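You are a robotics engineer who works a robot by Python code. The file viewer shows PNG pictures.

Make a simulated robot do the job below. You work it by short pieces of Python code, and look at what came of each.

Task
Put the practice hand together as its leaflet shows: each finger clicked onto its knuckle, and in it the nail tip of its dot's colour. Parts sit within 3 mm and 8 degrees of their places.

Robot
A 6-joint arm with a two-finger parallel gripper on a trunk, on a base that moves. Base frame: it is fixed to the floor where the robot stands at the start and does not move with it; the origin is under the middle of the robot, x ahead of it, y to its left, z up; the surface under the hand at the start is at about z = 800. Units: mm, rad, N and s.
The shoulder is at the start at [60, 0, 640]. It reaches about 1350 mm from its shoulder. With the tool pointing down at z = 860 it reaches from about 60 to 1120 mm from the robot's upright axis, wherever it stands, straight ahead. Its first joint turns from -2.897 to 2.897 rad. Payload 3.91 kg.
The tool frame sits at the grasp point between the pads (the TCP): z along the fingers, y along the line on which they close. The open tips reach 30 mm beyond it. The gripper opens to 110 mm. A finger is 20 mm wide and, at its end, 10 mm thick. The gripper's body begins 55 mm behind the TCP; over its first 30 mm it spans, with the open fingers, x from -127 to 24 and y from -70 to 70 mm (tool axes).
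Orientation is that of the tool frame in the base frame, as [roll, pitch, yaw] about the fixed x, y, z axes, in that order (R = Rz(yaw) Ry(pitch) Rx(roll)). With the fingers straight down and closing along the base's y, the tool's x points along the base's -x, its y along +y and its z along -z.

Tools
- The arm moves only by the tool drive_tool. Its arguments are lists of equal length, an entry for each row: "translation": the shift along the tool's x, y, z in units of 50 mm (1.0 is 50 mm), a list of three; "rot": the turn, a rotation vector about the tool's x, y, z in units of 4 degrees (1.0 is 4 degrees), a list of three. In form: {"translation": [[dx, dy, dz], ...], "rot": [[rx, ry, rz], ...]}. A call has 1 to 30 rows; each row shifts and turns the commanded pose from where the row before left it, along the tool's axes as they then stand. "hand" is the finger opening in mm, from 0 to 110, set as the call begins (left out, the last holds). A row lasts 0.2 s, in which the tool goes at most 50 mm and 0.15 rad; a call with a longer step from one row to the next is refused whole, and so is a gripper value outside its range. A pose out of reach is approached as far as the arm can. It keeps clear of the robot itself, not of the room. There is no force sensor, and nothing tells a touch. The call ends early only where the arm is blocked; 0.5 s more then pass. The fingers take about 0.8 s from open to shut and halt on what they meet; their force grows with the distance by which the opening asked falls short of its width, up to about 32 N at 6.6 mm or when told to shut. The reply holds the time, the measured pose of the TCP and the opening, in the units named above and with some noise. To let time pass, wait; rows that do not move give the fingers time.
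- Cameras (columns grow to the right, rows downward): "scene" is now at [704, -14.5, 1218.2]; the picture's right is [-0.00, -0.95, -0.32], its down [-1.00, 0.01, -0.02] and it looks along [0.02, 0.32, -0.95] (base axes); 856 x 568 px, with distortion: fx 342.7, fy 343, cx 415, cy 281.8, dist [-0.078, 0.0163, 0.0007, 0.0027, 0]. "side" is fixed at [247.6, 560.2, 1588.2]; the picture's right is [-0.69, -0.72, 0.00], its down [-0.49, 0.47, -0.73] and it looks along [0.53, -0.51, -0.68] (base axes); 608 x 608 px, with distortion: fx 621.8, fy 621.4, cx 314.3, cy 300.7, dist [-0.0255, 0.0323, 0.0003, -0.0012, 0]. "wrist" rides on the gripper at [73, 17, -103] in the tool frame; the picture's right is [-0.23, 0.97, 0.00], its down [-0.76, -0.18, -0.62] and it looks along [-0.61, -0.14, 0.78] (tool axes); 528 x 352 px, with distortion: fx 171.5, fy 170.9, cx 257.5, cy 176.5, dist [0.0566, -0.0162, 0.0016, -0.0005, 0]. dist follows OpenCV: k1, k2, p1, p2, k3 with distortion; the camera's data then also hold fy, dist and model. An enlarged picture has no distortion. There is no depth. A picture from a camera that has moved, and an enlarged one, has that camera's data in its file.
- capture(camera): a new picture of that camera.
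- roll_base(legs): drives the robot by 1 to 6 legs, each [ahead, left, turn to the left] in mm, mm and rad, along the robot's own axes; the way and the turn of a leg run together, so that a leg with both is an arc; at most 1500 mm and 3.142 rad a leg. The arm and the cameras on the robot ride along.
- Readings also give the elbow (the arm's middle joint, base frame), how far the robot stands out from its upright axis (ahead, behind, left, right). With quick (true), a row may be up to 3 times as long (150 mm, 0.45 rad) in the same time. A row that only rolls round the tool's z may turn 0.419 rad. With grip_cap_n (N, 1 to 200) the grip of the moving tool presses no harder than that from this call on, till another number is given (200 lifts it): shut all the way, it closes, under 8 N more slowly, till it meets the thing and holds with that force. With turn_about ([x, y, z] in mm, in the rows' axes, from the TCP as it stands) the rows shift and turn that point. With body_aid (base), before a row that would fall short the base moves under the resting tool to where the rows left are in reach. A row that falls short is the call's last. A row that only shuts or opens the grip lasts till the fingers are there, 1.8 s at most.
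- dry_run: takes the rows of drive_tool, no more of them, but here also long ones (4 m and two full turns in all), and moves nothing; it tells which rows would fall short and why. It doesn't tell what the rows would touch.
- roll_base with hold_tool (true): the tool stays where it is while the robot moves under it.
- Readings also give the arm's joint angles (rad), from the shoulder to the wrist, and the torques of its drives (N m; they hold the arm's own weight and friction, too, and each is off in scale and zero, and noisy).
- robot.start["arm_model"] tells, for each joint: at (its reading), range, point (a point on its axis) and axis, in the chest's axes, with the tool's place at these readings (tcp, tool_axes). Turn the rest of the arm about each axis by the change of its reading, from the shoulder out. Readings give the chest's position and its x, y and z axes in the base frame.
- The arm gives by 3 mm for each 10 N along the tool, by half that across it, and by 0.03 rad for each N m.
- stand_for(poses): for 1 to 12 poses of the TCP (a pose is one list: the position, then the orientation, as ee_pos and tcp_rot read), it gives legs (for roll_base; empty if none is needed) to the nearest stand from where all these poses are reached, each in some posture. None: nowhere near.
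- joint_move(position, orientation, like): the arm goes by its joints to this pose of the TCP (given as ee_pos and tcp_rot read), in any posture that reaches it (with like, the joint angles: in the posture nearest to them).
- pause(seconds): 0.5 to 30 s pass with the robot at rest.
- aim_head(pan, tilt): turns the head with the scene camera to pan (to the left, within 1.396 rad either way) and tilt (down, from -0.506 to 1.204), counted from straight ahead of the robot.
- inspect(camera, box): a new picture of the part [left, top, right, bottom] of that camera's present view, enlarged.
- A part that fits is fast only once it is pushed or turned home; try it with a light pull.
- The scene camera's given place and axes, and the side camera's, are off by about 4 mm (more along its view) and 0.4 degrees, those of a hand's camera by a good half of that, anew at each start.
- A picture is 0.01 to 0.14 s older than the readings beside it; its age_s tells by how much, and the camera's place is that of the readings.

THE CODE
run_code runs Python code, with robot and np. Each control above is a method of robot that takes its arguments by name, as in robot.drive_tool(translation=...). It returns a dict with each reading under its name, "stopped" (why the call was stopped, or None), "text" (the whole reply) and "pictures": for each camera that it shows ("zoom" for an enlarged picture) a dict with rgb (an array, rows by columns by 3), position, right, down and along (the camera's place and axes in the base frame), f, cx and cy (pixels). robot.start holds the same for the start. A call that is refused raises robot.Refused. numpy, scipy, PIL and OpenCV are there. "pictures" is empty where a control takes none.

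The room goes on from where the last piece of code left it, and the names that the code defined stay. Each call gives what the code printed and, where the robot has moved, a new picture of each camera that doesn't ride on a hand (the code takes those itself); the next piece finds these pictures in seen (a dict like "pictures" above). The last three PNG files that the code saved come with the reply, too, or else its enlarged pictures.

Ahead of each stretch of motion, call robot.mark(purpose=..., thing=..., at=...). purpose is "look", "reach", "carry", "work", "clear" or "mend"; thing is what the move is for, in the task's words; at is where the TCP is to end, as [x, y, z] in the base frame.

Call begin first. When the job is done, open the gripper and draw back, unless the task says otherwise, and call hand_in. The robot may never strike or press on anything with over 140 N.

Request:
begin()

```text
The code runs in /workdir/runs/start0.
time: 0.0
ee_pos: [592.1, -43.9, 1173.6]
tcp_rot: [-3.141, -0.001, -3.14]
width: 109.9
joint angles: [0.082, -0.075, 0.0, 1.461, 0.0, 1.754, -0.082]
joint torques: [-0.13, -19.32, 0.98, -20.47, -0.02, -0.22, 0.45]
elbow: [63.1, 1.2, 1234.1]
robot x, y, heading: [1.2, 2.2, 0.002]
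stands out: [721.0, 305.0, 305.0, 305.0]
chest position: [61.6, -1.1, 639.4]
chest axes: [[1.0, 0.0, -0.0026], [0.0, 1.0, 0.0001], [0.0026, -0.0001, 1.0]]
head pan, tilt: [0.33, -0.021]
at 0 s; pictures: scene, side
```

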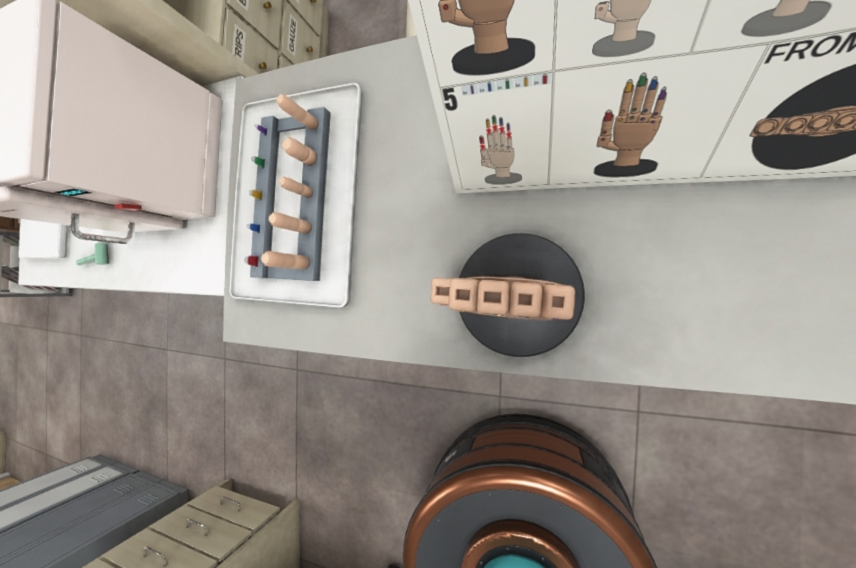

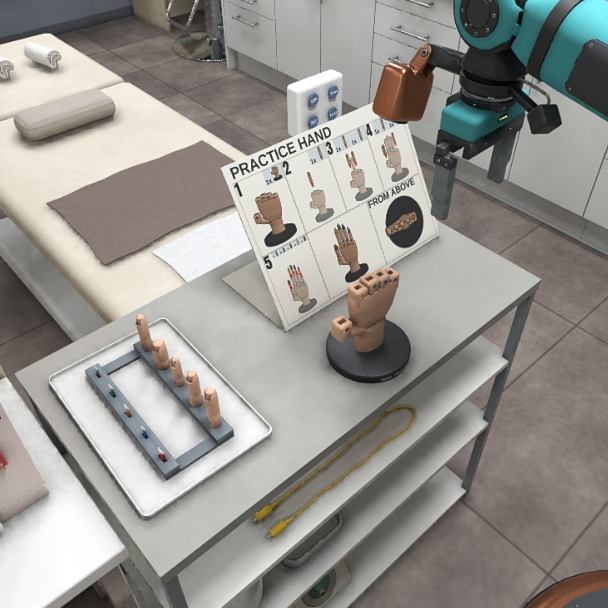

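```python
print(robot.start.keys())
for k,v in robot.start.items():
    if k not in('pictures',): print(k, v)
from PIL import Image
def save(p,name): Image.fromarray(p['rgb']).save(name)
r=robot.inspect(camera='side',box=[215,100,445,330]); p=r['pictures']['zoom']; print({k:v for k,v in p.items() if k!='rgb'}, p['rgb'].shape); save(p,'a.png')
r=robot.inspect(camera='side',box=[70,300,250,480]); save(r['pictures']['zoom'],'b.png')
r=robot.inspect(camera='side',box=[310,255,440,385]); save(r['pictures']['zoom'],'c.png')
```

```text
dict_keys(['stopped', 'text', 'time', 'ee_pos', 'tcp_rot', 'width', 'joint angles', 'joint torques', 'elbow', 'robot x, y, heading', 'stands out', 'chest position', 'chest axes', 'head pan, tilt', 'pictures', 'arm_model'])
stopped None
text time: 0.0
ee_pos: [592.1, -43.9, 1173.6]
tcp_rot: [-3.141, -0.001, -3.14]
width: 109.9
joint angles: [0.082, -0.075, 0.0, 1.461, 0.0, 1.754, -0.082]
joint torques: [-0.13, -19.32, 0.98, -20.47, -0.02, -0.22, 0.45]
elbow: [63.1, 1.2, 1234.1]
robot x, y, heading: [1.2, 2.2, 0.002]
stands out: [721.0, 305.0, 305.0, 305.0]
chest position: [61.6, -1.1, 639.4]
chest axes: [[1.0, 0.0, -0.0026], [0.0, 1.0, 0.0001], [0.0026, -0.0001, 1.0]]
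head pan, tilt: [0.33, -0.021]
time 0.0
ee_pos [592.1, -43.9, 1173.6]
tcp_rot [-3.141, -0.001, -3.14]
width 109.9
joint angles [0.082, -0.075, 0.0, 1.461, 0.0, 1.754, -0.082]
joint torques [-0.13, -19.32, 0.98, -20.47, -0.02, -0.22, 0.45]
elbow [63.1, 1.2, 1234.1]
robot x, y, heading [1.2, 2.2, 0.002]
stands out [721.0, 305.0, 305.0, 305.0]
chest position [61.6, -1.1, 639.4]
chest axes [[1.0, 0.0, -0.0026], [0.0, 1.0, 0.0001], [0.0026, -0.0001, 1.0]]
head pan, tilt [0.33, -0.021]
arm_model {'at': [0.08255, -0.07557, 0.0, 1.46067, 0.0, 1.75493, -0.08238], 'range': [[-2.86234, 2.86234], [-1.46608, 2.05949], [0.0, 0.0], [0.03491, 2.56563], [-2.86234, 2.86234], [-2.00713, 2.00713], [-3.00197, 3.00197]], 'point': [[-1.3, 0.1, -149.3], [-1.7, 0.1, 0.7], [-15.5, 1.2, 178.0], [-1.9, 0.1, 595.3], [160.9, -13.4, 673.5], [525.2, -43.5, 743.2], [525.5, -43.6, 673.2]], 'axis': [[0.0026, -0.0001, -1.0], [0.0824, 0.9966, 0.0001], [0.0, 0.0, 0.0], [0.0824, 0.9966, 0.0001], [0.979, -0.081, 0.1873], [0.0824, 0.9966, 0.0002], [0.0043, -0.0002, -1.0]], 'slides': [False, False, False, False, False, False, False], 'tcp': [526.0, -43.6, 538.2], 'tool_axes': [[-1.0, 0.0002, -0.0043], [0.0002, 1.0, -0.0002], [0.0043, -0.0002, -1.0]]}
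{'position': array([ 247.6,  560.2, 1588.2]), 'right': array([-0.6944, -0.7196,  0.    ]), 'down': array([-0.4891,  0.4719, -0.7335]), 'along': array([ 0.5279, -0.5093, -0.6797]), 'f': 1637.0, 'cx': 262.0, 'cy': 530.6, 'age_s': 0.038} (608, 608, 3)
at 0 s; pictures: a.png, b.png, c.png
```

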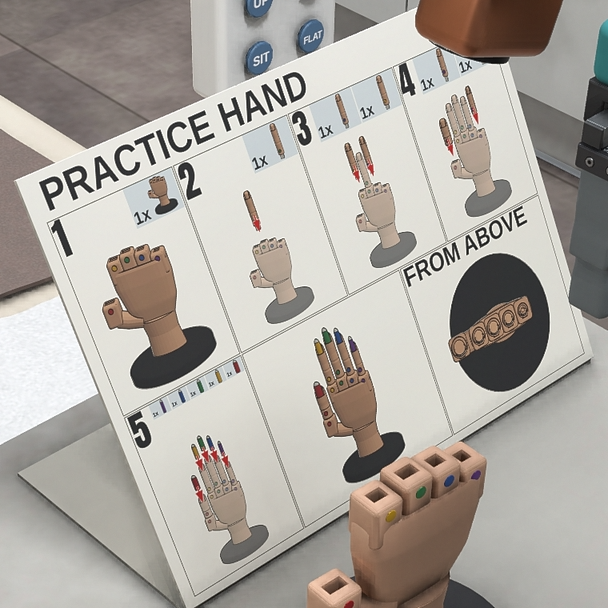

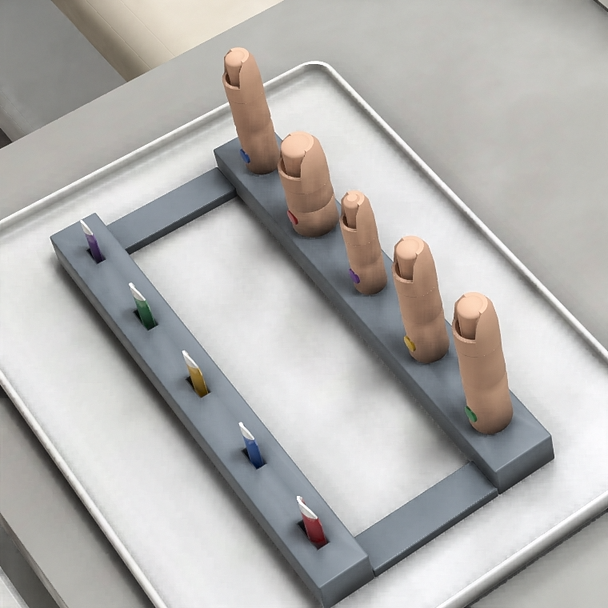

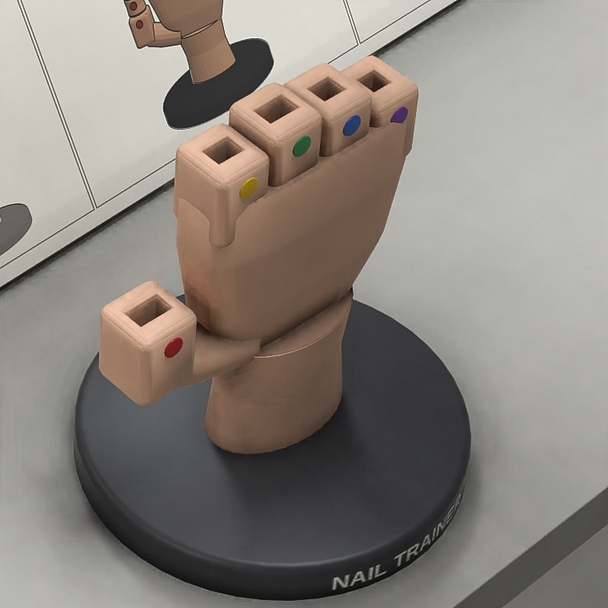

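```python
def zoom(cam,box,name=None):
    r=robot.inspect(camera=cam,box=list(box)); p=r['pictures']['zoom']
    if name: save(p,name)
    return p
zoom('side',[225,135,335,255],'a.png');zoom('side',[320,108,425,213],'b.png');zoom('side',[260,215,380,335],'c.png')
```

```text
at 0 s; pictures: a.png, b.png, c.png
```

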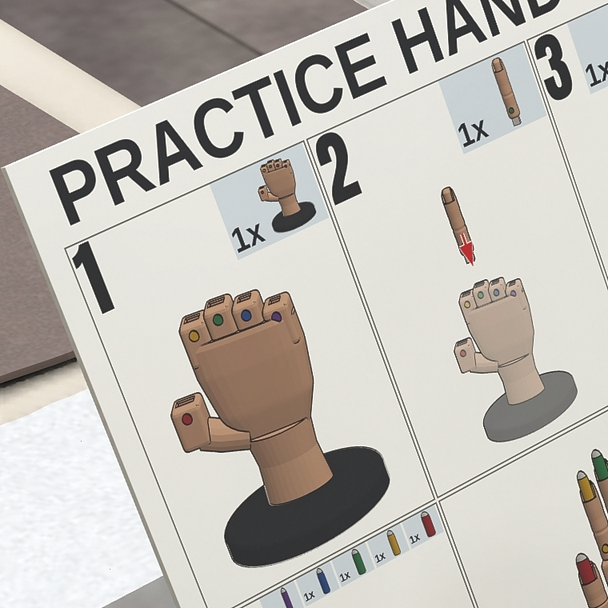

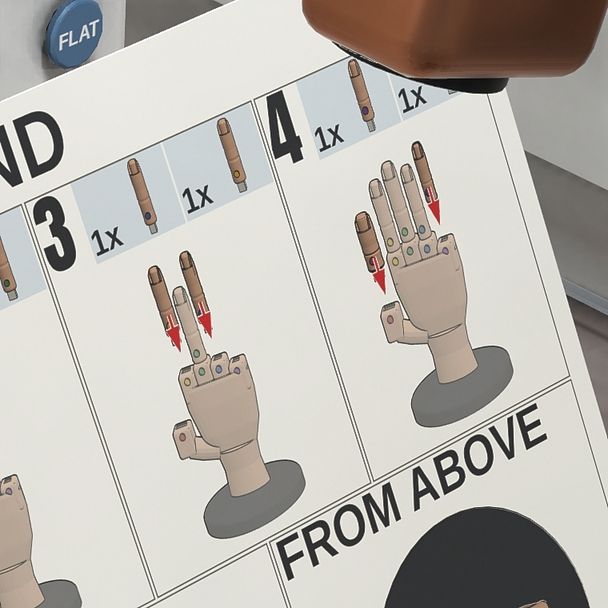

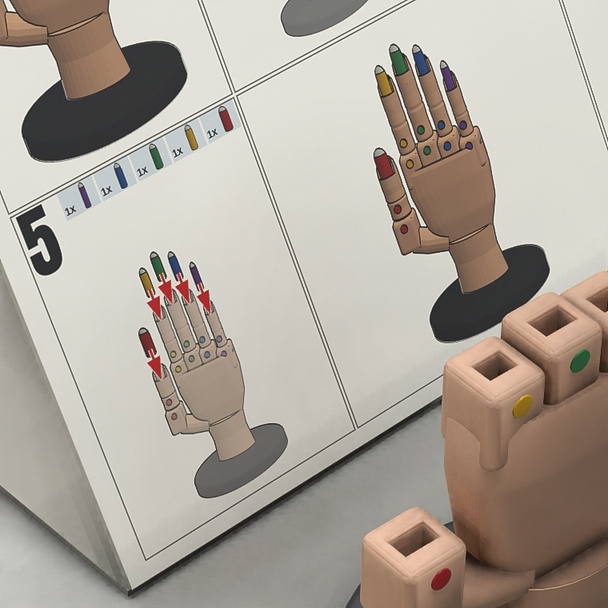

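```python
zoom('scene',[435,60,570,200],'a.png');zoom('scene',[560,50,700,190],'b.png');zoom('scene',[720,40,856,180],'c.png')
```

```text
at 0 s; pictures: a.png, b.png, c.png
```

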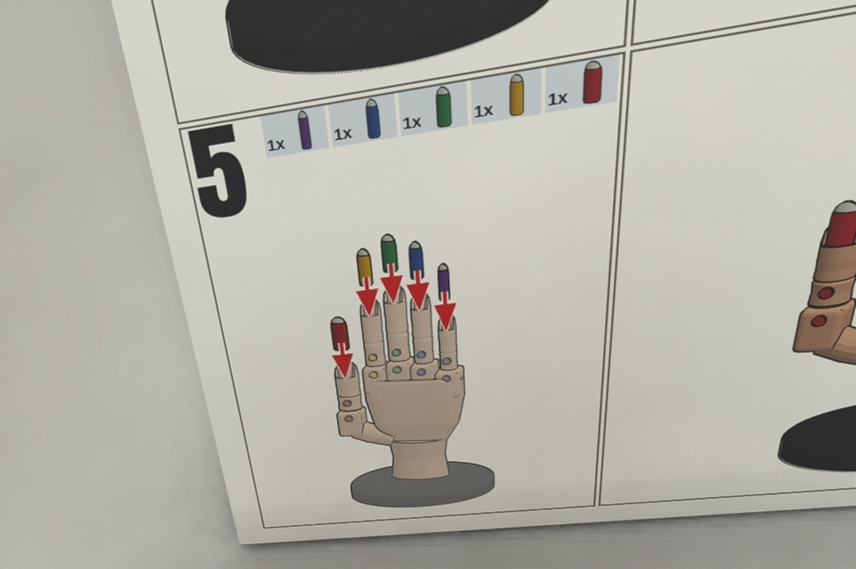

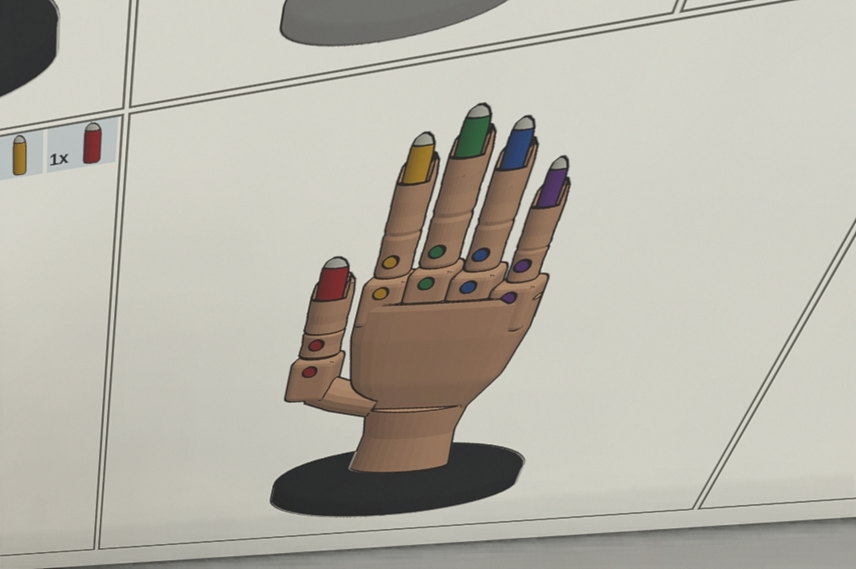

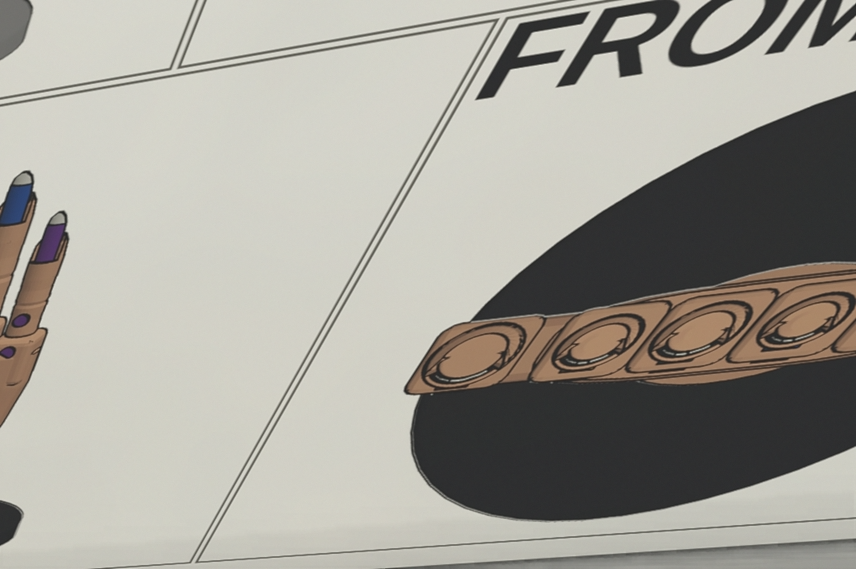

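```python
zoom('scene',[200,80,400,310],'a.png');zoom('scene',[420,220,600,370],'b.png');r=robot.capture(camera='wrist'); save(r['pictures']['wrist'],'c.png'); print({k:v for k,v in r['pictures']['wrist'].items() if k!='rgb'})
print({k:v for k,v in robot.start['pictures']['scene'].items() if k!='rgb'})
```

```text
{'position': array([ 519.5,  -26.3, 1277.3]), 'right': array([2.299e-01, 9.732e-01, 4.000e-04]), 'down': array([ 0.7616, -0.1801,  0.6225]), 'along': array([ 0.606 , -0.1427, -0.7826]), 'f': 171.5, 'cx': 257.5, 'cy': 176.5, 'fy': 170.9, 'dist': array([ 0.0566, -0.0162,  0.0016, -0.0005,  0.    ]), 'model': 'radial', 'age_s': 0.035}
{'position': array([ 704. ,  -14.5, 1218.2]), 'right': array([-4.000e-04, -9.460e-01, -3.242e-01]), 'down': array([-0.9998,  0.0067, -0.0183]), 'along': array([ 0.0195,  0.3241, -0.9458]), 'f': 342.7, 'cx': 415.0, 'cy': 281.8, 'fy': 343.0, 'dist': array([-0.078 ,  0.0163,  0.0007,  0.0027,  0.    ]), 'model': 'radial', 'age_s': 0.052}
at 0 s; pictures: a.png, b.png, c.png
```

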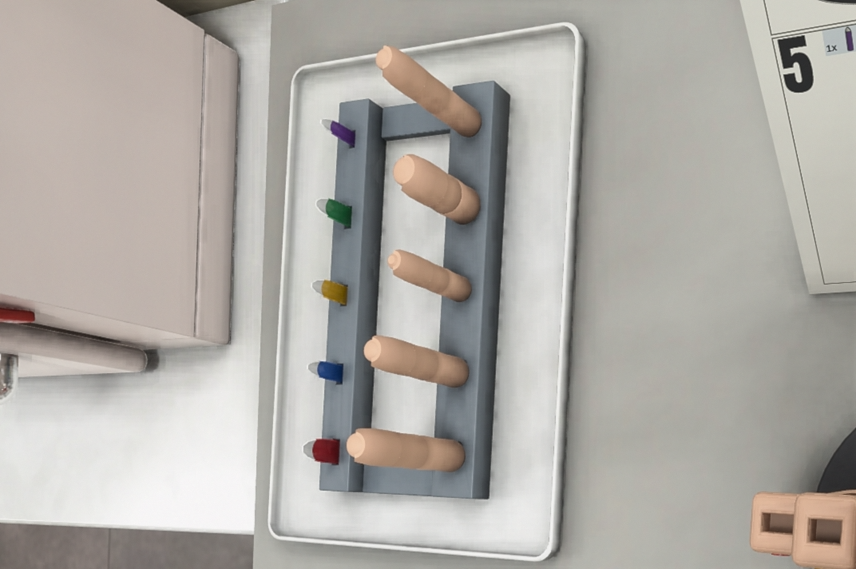

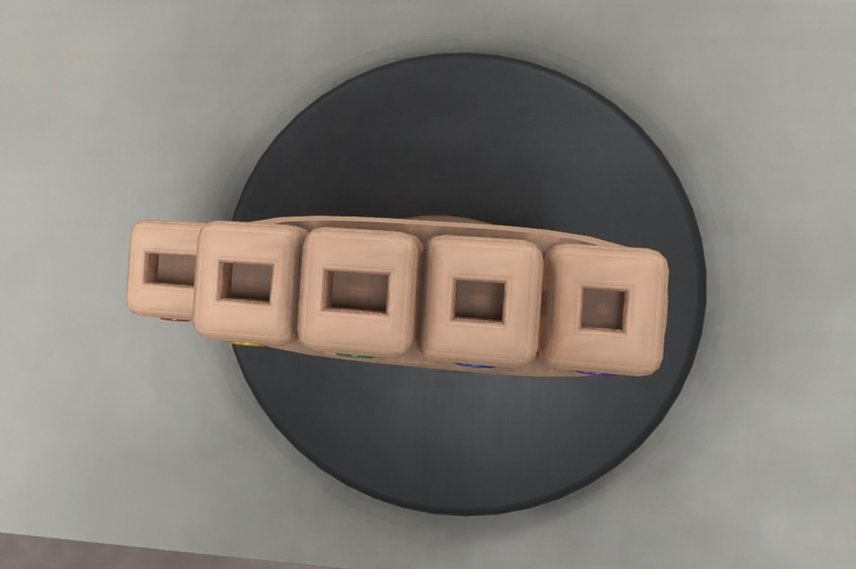

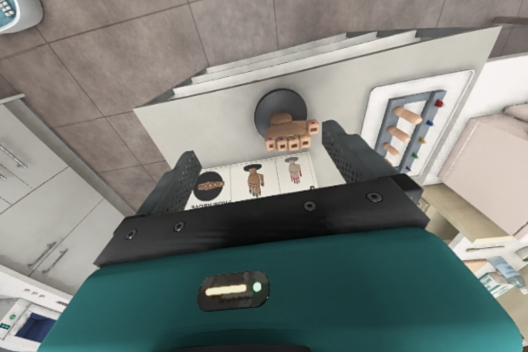

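```python
import cv2, pickle
from scipy.spatial.transform import Rotation as Rot
from scipy.optimize import least_squares
Z={}
Z['s_f1']=zoom('side',[165,345,240,440],'a.png')
Z['s_n1']=zoom('side',[100,385,185,470],'b.png')
Z['s_f2']=zoom('side',[120,305,205,395],'c.png')
for k in Z: print(k,{a:b for a,b in Z[k].items() if a!='rgb'})
```

```text
s_f1 {'position': array([ 247.6,  560.2, 1588.2]), 'right': array([-0.6944, -0.7196,  0.    ]), 'down': array([-0.4891,  0.4719, -0.7335]), 'along': array([ 0.5279, -0.5093, -0.6797]), 'f': 3970.6, 'cx': 1018.4, 'cy': -283.3, 'age_s': 0.038}
s_n1 {'position': array([ 247.6,  560.2, 1588.2]), 'right': array([-0.6944, -0.7196,  0.    ]), 'down': array([-0.4891,  0.4719, -0.7335]), 'along': array([ 0.5279, -0.5093, -0.6797]), 'f': 4428.2, 'cx': 1529.4, 'cy': -601.5, 'age_s': 0.038}
s_f2 {'position': array([ 247.6,  560.2, 1588.2]), 'right': array([-0.6944, -0.7196,  0.    ]), 'down': array([-0.4891,  0.4719, -0.7335]), 'along': array([ 0.5279, -0.5093, -0.6797]), 'f': 4187.0, 'cx': 1327.0, 'cy': -28.7, 'age_s': 0.038}
at 0 s; pictures: a.png, b.png, c.png
```

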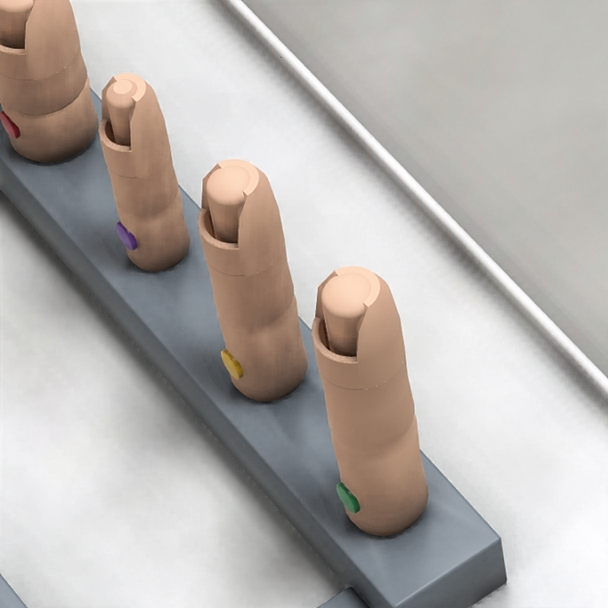

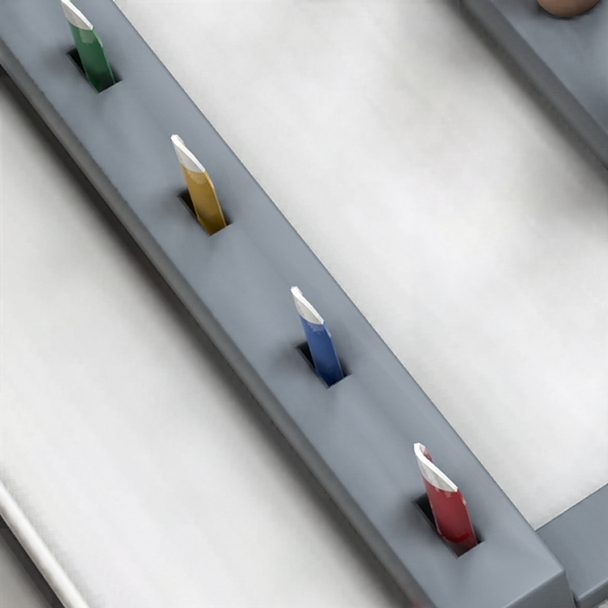

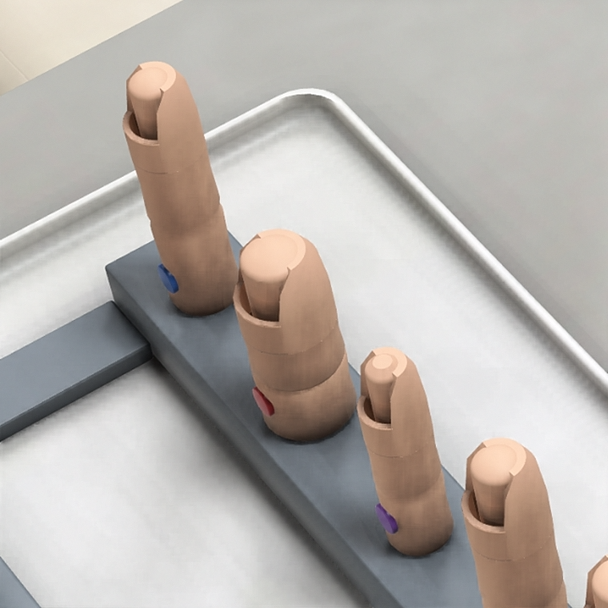

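```python
Z['c_1']=zoom('scene',[215,190,355,285],'a.png')
Z['c_2']=zoom('scene',[215,90,355,200],'b.png')
Z['c_h']=zoom('scene',[428,250,580,350],'c.png')
for k in ['c_1','c_2','c_h']: print(k,{a:b for a,b in Z[k].items() if a!='rgb'})
```

```text
c_1 {'position': array([ 704. ,  -14.5, 1218.2]), 'right': array([-4.000e-04, -9.460e-01, -3.242e-01]), 'down': array([-0.9998,  0.0067, -0.0183]), 'along': array([ 0.0195,  0.3241, -0.9458]), 'f': 1980.1, 'cx': 1201.8, 'cy': 549.7, 'age_s': 0.052}
c_2 {'position': array([ 704. ,  -14.5, 1218.2]), 'right': array([-4.000e-04, -9.460e-01, -3.242e-01]), 'down': array([-0.9998,  0.0067, -0.0183]), 'along': array([ 0.0195,  0.3241, -0.9458]), 'f': 1624.5, 'cx': 1073.3, 'cy': 959.3, 'age_s': 0.052}
c_h {'position': array([ 704. ,  -14.5, 1218.2]), 'right': array([-4.000e-04, -9.460e-01, -3.242e-01]), 'down': array([-0.9998,  0.0067, -0.0183]), 'along': array([ 0.0195,  0.3241, -0.9458]), 'f': 1896.1, 'cx': -71.9, 'cy': 182.0, 'age_s': 0.052}
at 0 s; pictures: a.png, b.png, c.png
```

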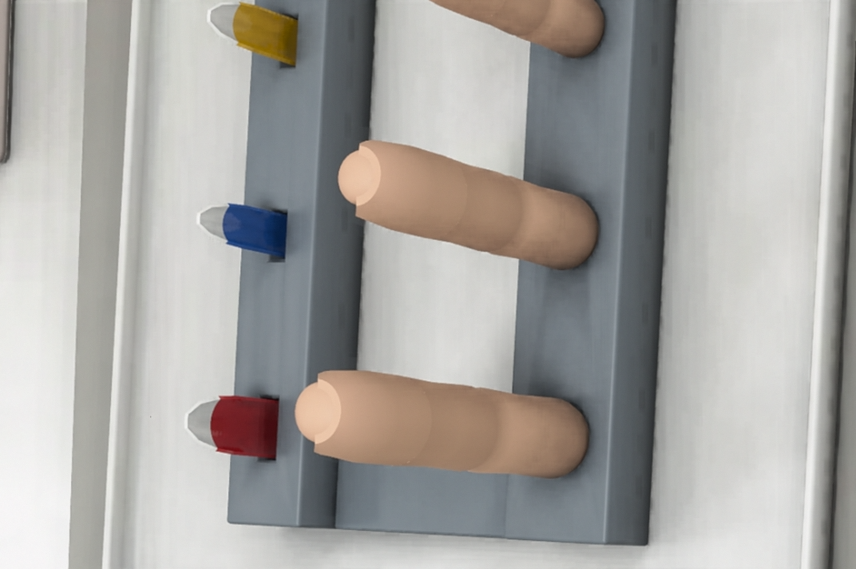

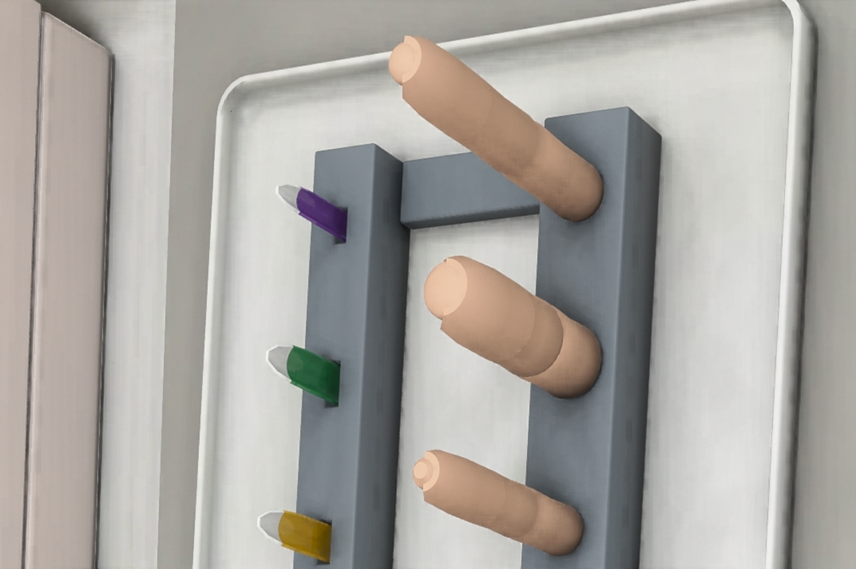

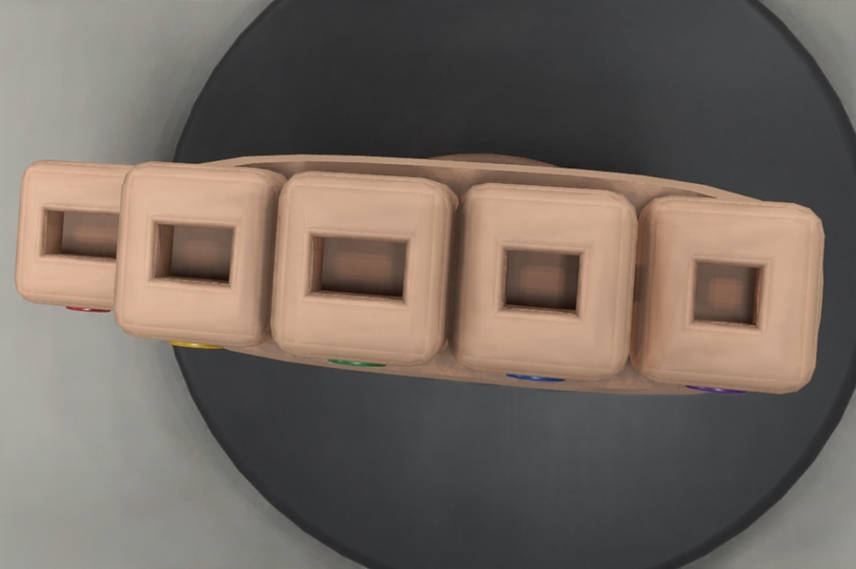

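```python
def camR(p):
    M=np.array([p['right'],p['down'],p['along']],float)
    U,S,Vt=np.linalg.svd(M); return U@Vt
def ray(p,uv):
    u,v=uv
    fy=p.get('fy',p['f'])
    if 'dist' in p and p['dist'] is not None:
        K=np.array([[p['f'],0,p['cx']],[0,fy,p['cy']],[0,0,1.]])
        x,y=cv2.undistortPointsIter(np.array([[[u,v]]],float),K,np.array(p['dist'],float),None,None,(3,100,1e-9))[0,0]
    else: x,y=(u-p['cx'])/p['f'],(v-p['cy'])/fy
    d=camR(p).T@np.array([x,y,1.]); return np.array(p['position'],float),d/np.linalg.norm(d)
def proj(p,X):
    X=np.atleast_2d(np.array(X,float)); c=(X-np.array(p['position']))@camR(p).T
    x,y=c[:,0]/c[:,2],c[:,1]/c[:,2]
    if 'dist' in p and p['dist'] is not None:
        k1,k2,p1,p2,k3=p['dist']; r2=x*x+y*y; k=1+k1*r2+k2*r2**2+k3*r2**3
        x,y=x*k+2*p1*x*y+p2*(r2+2*x*x), y*k+p1*(r2+2*y*y)+2*p2*x*y
    o=np.c_[p['f']*x+p['cx'],p.get('fy',p['f'])*y+p['cy']]
    return o[0] if len(o)==1 else o
def tri(*obs):
    A=np.zeros((3,3));b=np.zeros(3);rs=[]
    for p,uv in obs:
        o,d=ray(p,uv); M=np.eye(3)-np.outer(d,d); A+=M; b+=M@o; rs.append((o,M))
    X=np.linalg.solve(A,b); return X,[round(float(np.linalg.norm(M@(X-o))),2) for o,M in rs]
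def onz(p,uv,z):
    o,d=ray(p,uv); return o+d*(z-o[2])/d[2]
np.set_printoptions(precision=2,suppress=True,linewidth=150)
for n,a,b in [('g',('s_f1',(349,290)),('c_1',(318,411))),('y',('s_f1',(231,177)),('c_1',(359,176))),('p',('s_f1',(122,88)),('c_2',(422,470))),('r',('s_f2',(271,252)),('c_2',(446,290))),('b',('s_f2',(150,76)),('c_2',(403,62)))]:
    print(n,tri((Z[a[0]],a[1]),(Z[b[0]],b[1])))
print('rack corner',tri((Z['s_f1'],(500,538)),(Z['c_1'],(606,543))))
print('rack corner far',tri((Z['s_f2'],(107,264)),(Z['c_2'],(545,119))))
print('nail r top',tri((Z['s_n1'],(421,445)),(Z['c_1'],(187,423))))
print('nail b top',tri((Z['s_n1'],(296,288)),(Z['c_1'],(198,219))))
print('nail y top',tri((Z['s_n1'],(176,136)),(Z['c_1'],(208,17))))
Z['s_h']=zoom('side',[342,260,408,326],'a.png')
Z['s_t']=zoom('side',[325,300,391,366],'b.png')
Z['s_n2']=zoom('side',[85,360,150,425],'c.png')
```

```text
g (array([742.68, 281.09, 904.66]), [4.07, 4.07])
y (array([791.41, 278.08, 897.97]), [4.8, 4.8])
p (array([840.2 , 276.14, 886.8 ]), [4.99, 4.99])
r (array([888.66, 273.47, 882.49]), [5.98, 5.98])
b (array([937.3 , 270.69, 901.98]), [6.48, 6.48])
rack corner (array([717.46, 268.35, 827.39]), [3.43, 3.43])
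rack corner far (array([962.06, 283.56, 829.4 ]), [5.96, 5.96])
nail r top (array([747.93, 370.9 , 851.37]), [5.25, 5.25])
nail b top (array([796.8 , 368.44, 851.05]), [5.17, 5.17])
nail y top (array([845.6 , 365.87, 851.58]), [5.67, 5.67])
at 0 s; pictures: a.png, b.png, c.png
```

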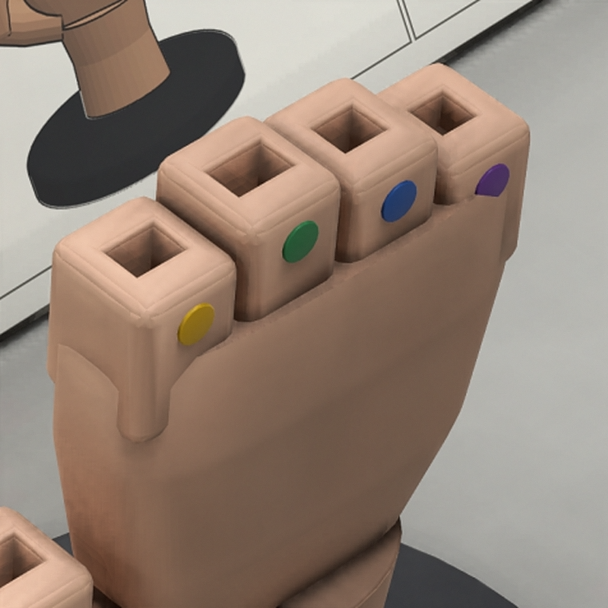

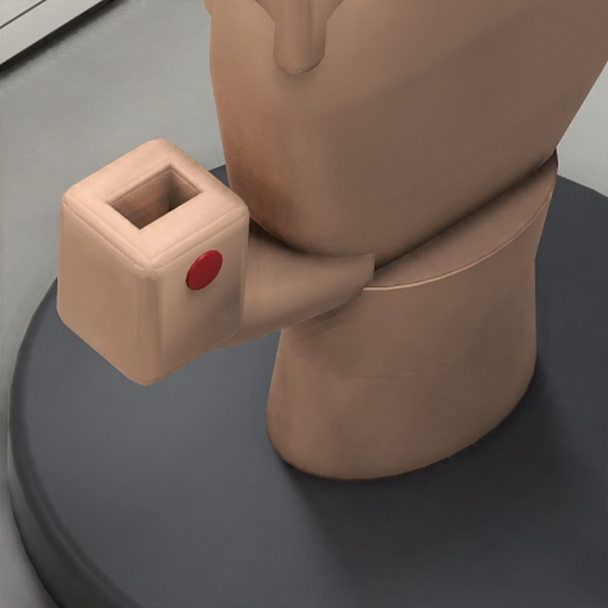

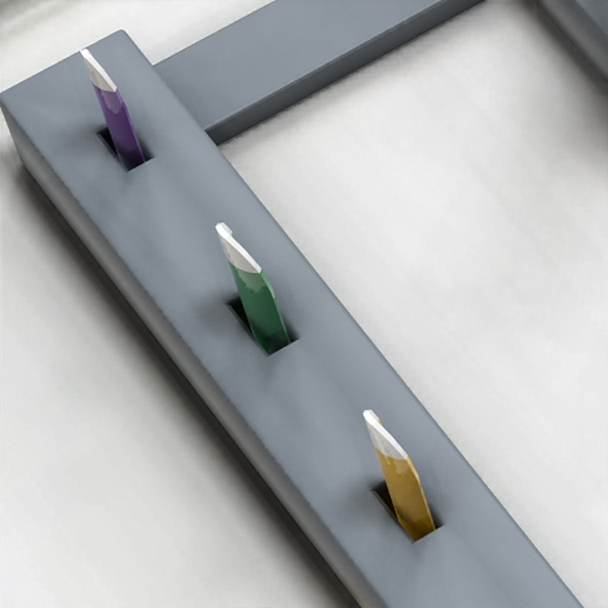

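```python
Z['w_h']=zoom('wrist',[248,98,336,157],'a.png')
Z['w_r']=zoom('wrist',[345,75,495,185],'b.png')
Z['w_g']=zoom('wrist',[130,100,430,230],'c.png')
for k in ['w_h','w_r','w_g']: print(k,{a:b for a,b in Z[k].items() if a!='rgb'})
for n,a,b in [('g1',(205,172),(309,231)),('g2',(256,138),(411,237)),('g3',(296,164),(408,303)),('g4',(243,199),(305,296))]:
    print(n,tri((Z['s_h'],a),(Z['c_h'],b)))
```

```text
w_h {'position': array([ 519.5,  -26.3, 1277.3]), 'right': array([0.23, 0.97, 0.  ]), 'down': array([ 0.76, -0.18,  0.62]), 'along': array([ 0.61, -0.14, -0.78]), 'f': 1035.9, 'cx': 57.9, 'cy': 471.2, 'age_s': 0.035}
w_r {'position': array([ 519.5,  -26.3, 1277.3]), 'right': array([0.23, 0.97, 0.  ]), 'down': array([ 0.76, -0.18,  0.62]), 'along': array([ 0.61, -0.14, -0.78]), 'f': 563.1, 'cx': -249.9, 'cy': 326.5, 'age_s': 0.035}
w_g {'position': array([ 519.5,  -26.3, 1277.3]), 'right': array([0.23, 0.97, 0.  ]), 'down': array([ 0.76, -0.18,  0.62]), 'along': array([ 0.61, -0.14, -0.78]), 'f': 311.6, 'cx': 225.7, 'cy': 197.7, 'age_s': 0.035}
g1 (array([702.59,  17.14, 980.37]), [0.12, 0.12])
g2 (array([702.1 ,   4.99, 980.69]), [0.4, 0.4])
g3 (array([693.72,   5.15, 980.44]), [0.02, 0.02])
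g4 (array([694.27,  17.53, 980.05]), [0.18, 0.18])
at 0 s; pictures: a.png, b.png, c.png
```

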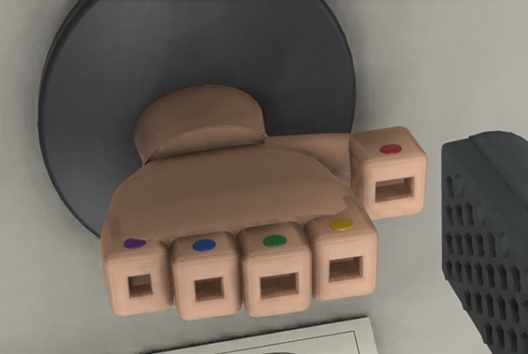

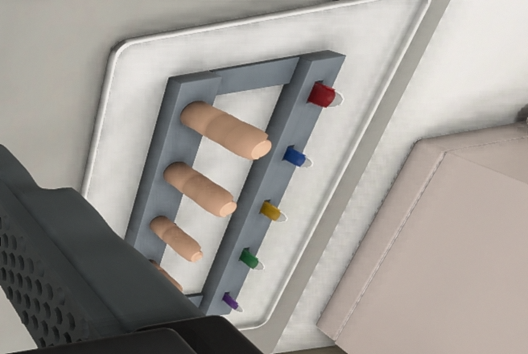

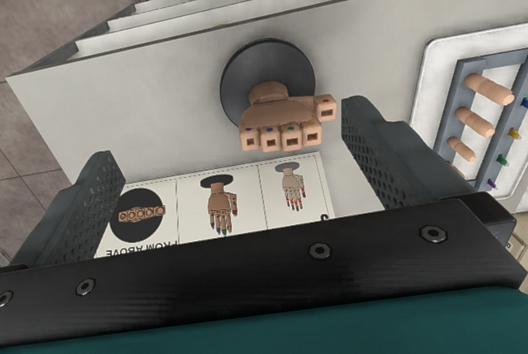

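```python
from PIL import ImageDraw
def show(p,box=None,name='a.png',pts=None,lines=None,size=900,step=None,gain=None):
    im=p['rgb']; H,W=im.shape[:2]
    if box is None: box=(0,0,W,H)
    l,t,r,b=[int(round(v)) for v in box]; l=max(l,0);t=max(t,0);r=min(r,W);b=min(b,H)
    s=size/max(r-l,b-t)
    c=im[t:b,l:r]
    if gain:
        c=c.astype(float); lo,hi=np.percentile(c,[0.5,99.5]); c=np.clip((c-lo)/(hi-lo)*255,0,255).astype(np.uint8)
    c=cv2.resize(c,(int((r-l)*s),int((b-t)*s)),interpolation=cv2.INTER_CUBIC)
    I=Image.fromarray(c); d=ImageDraw.Draw(I)
    f=lambda u,v:((u-l+0.5)*s-0.5,(v-t+0.5)*s-0.5)
    if step is None: step=10 if max(r-l,b-t)<=200 else (20 if max(r-l,b-t)<=420 else 50)
    for u in range((l//step+1)*step,r,step):
        x,_=f(u,t); d.line([(x,0),(x,8)],fill=(255,255,0)); d.text((x-8,9),str(u),fill=(255,255,0))
    for v in range((t//step+1)*step,b,step):
        _,y=f(l,v); d.line([(0,y),(8,y)],fill=(255,255,0)); d.text((10,y-5),str(v),fill=(255,255,0))
    for q in (pts if pts is not None else []):
        x,y=f(q[0],q[1]); 
        for dx,dy in((1,0),(-1,0),(0,1),(0,-1)): d.line([(x+2*dx,y+2*dy),(x+7*dx,y+7*dy)],fill=(0,255,255))
    for i,L in enumerate(lines or []):
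        d.line([f(*q) for q in L],fill=[(0,255,255),(255,0,255),(0,255,0),(255,255,0)][i%4])
    if name: I.save(name)
    return I
OBS=[]
def add(view,**pts):
    for k,v in pts.items():
        OBS[:]=[o for o in OBS if not(o[0]==k and o[1]==view)]
        OBS.append((k,view,tuple(v)))
def vp(view): return [o[2] for o in OBS if o[1]==view]
add('c_h',Y1=(153,221),Y2=(236,226),Y3=(232,287),Y4=(149,281),G1=(309,231),G2=(411,237),G3=(408,303),G4=(305,296),B1=(502,245),B2=(586,250),B3=(583,318),B4=(498,312),P1=(691,258),P2=(767,263),P3=(761,330),P4=(687,324),R1=(43,207),R4=(39,257))
add('s_h',Y1=(103,251),Y2=(154,223),Y3=(188,249),Y4=(137,280),G1=(205,172),G2=(256,138),G3=(296,164),G4=(243,199),B1=(311,128),B2=(352,103),B3=(388,129),B4=(345,154),P1=(407,111),P2=(441,91),P3=(476,114),P4=(442,135))
show(Z['c_h'],(20,180,440,330),'a.png',vp('c_h'),size=1400)
show(Z['c_h'],(440,200,820,360),'b.png',vp('c_h'),size=1400)
show(Z['s_h'],(90,70,490,300),'c.png',vp('s_h'),size=1400)
```

```text
at 0 s; pictures: a.png, b.png, c.png
```

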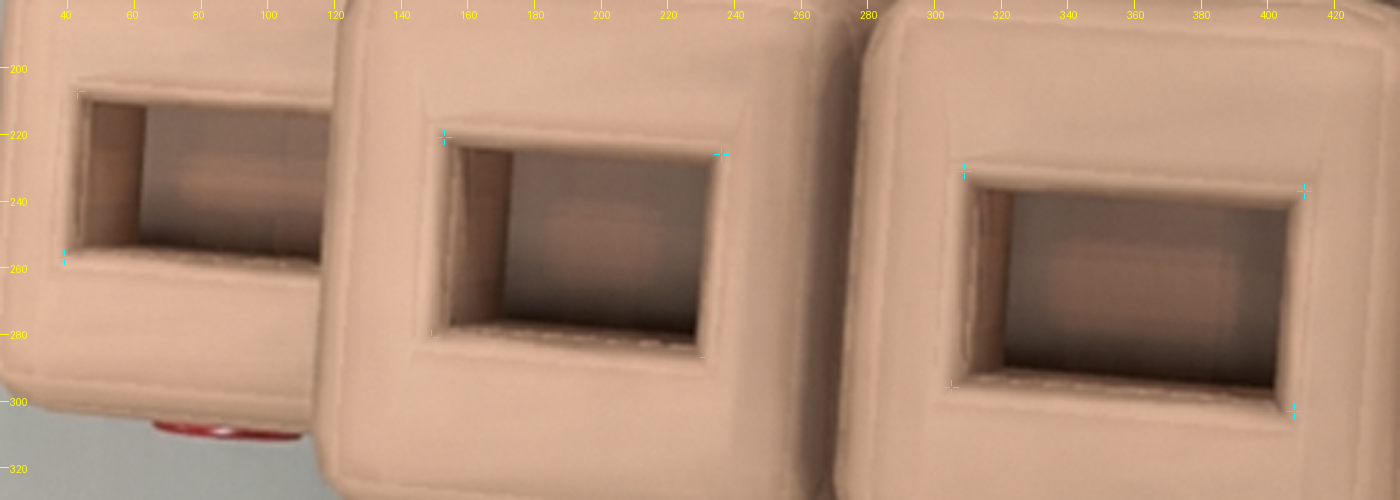

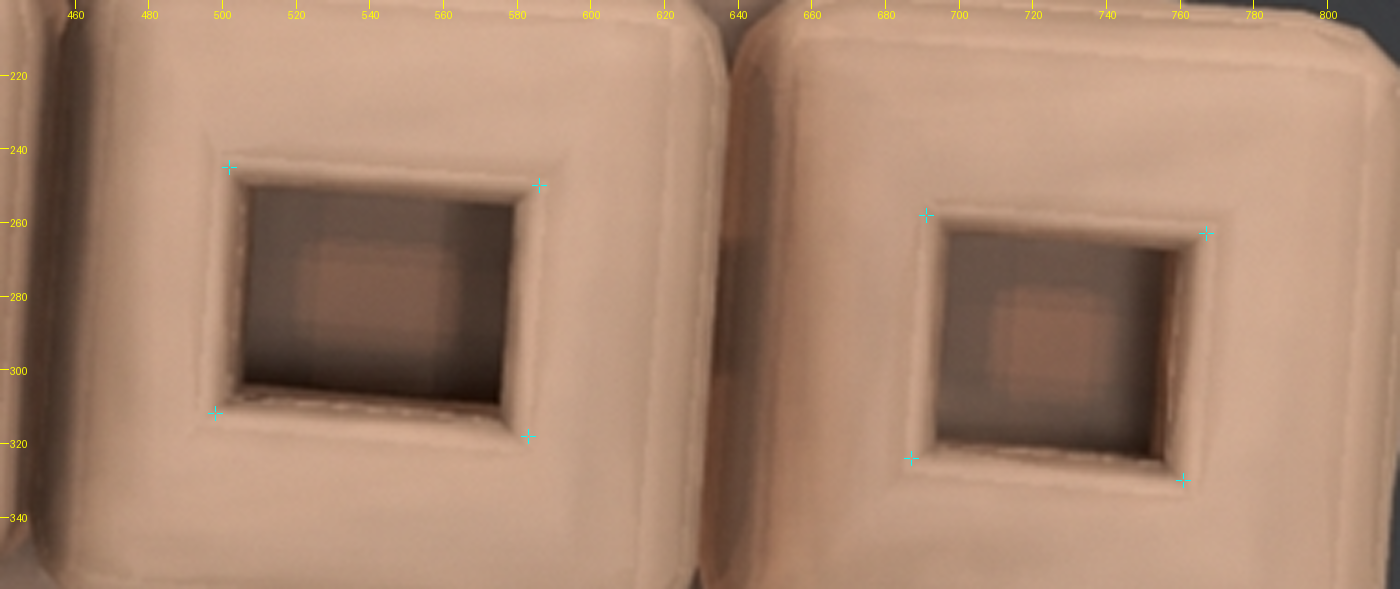

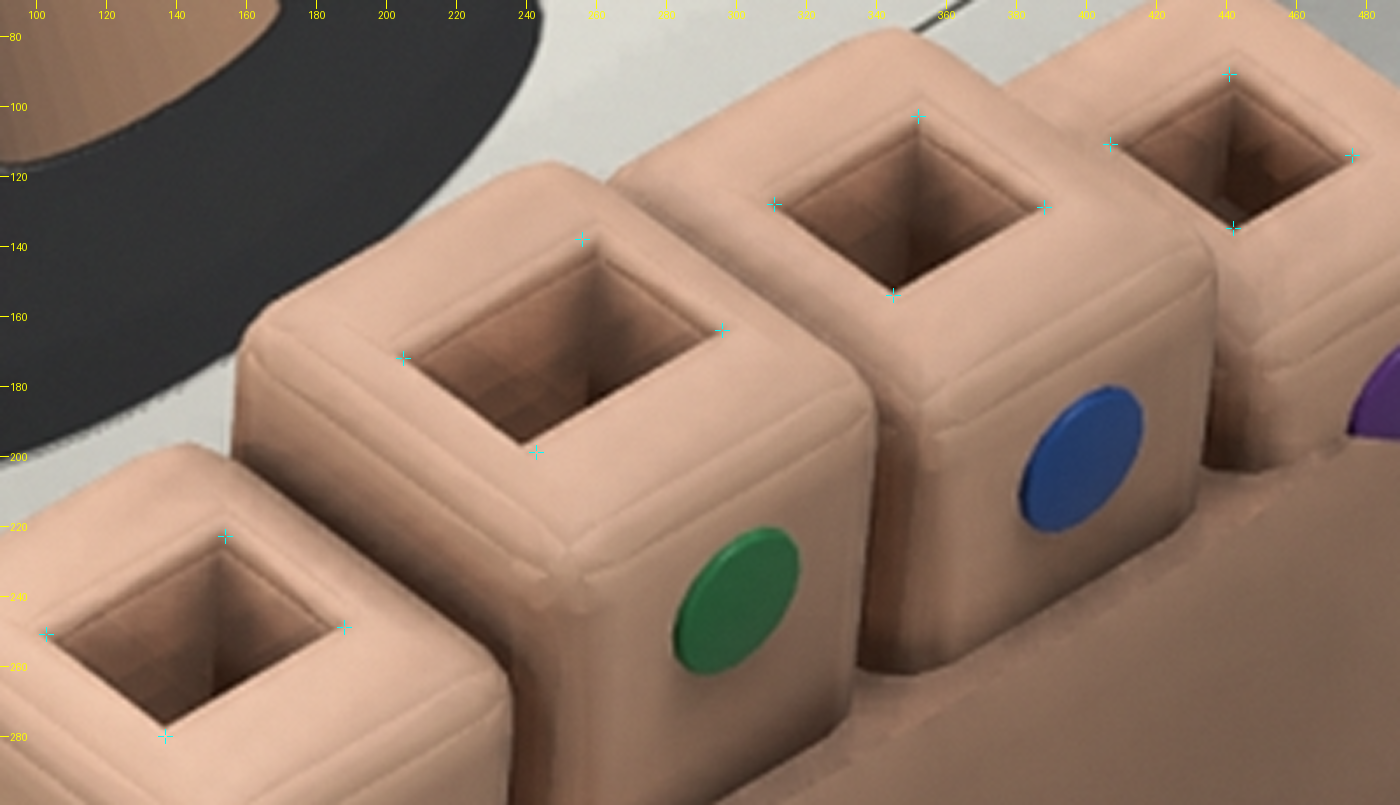

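```python
add('s_h',Y4=(137,277.5),G2=(260,137),G4=(238.5,197),B4=(345,153.5),B2=(353,103))
Z['s_l']=zoom('side',[255,225,365,335]); Z['c_l']=zoom('scene',[435,55,570,200])
Z['s_l2']=zoom('side',[345,165,455,275]); Z['c_l2']=zoom('scene',[680,20,856,190])
show(Z['s_l'],None,'a.png',size=1216);show(Z['c_l'],None,'b.png',size=1284)
show(Z['s_t'],(50,120,270,320),'c.png',size=880)
```

```text
at 0 s; pictures: a.png, b.png, c.png
```

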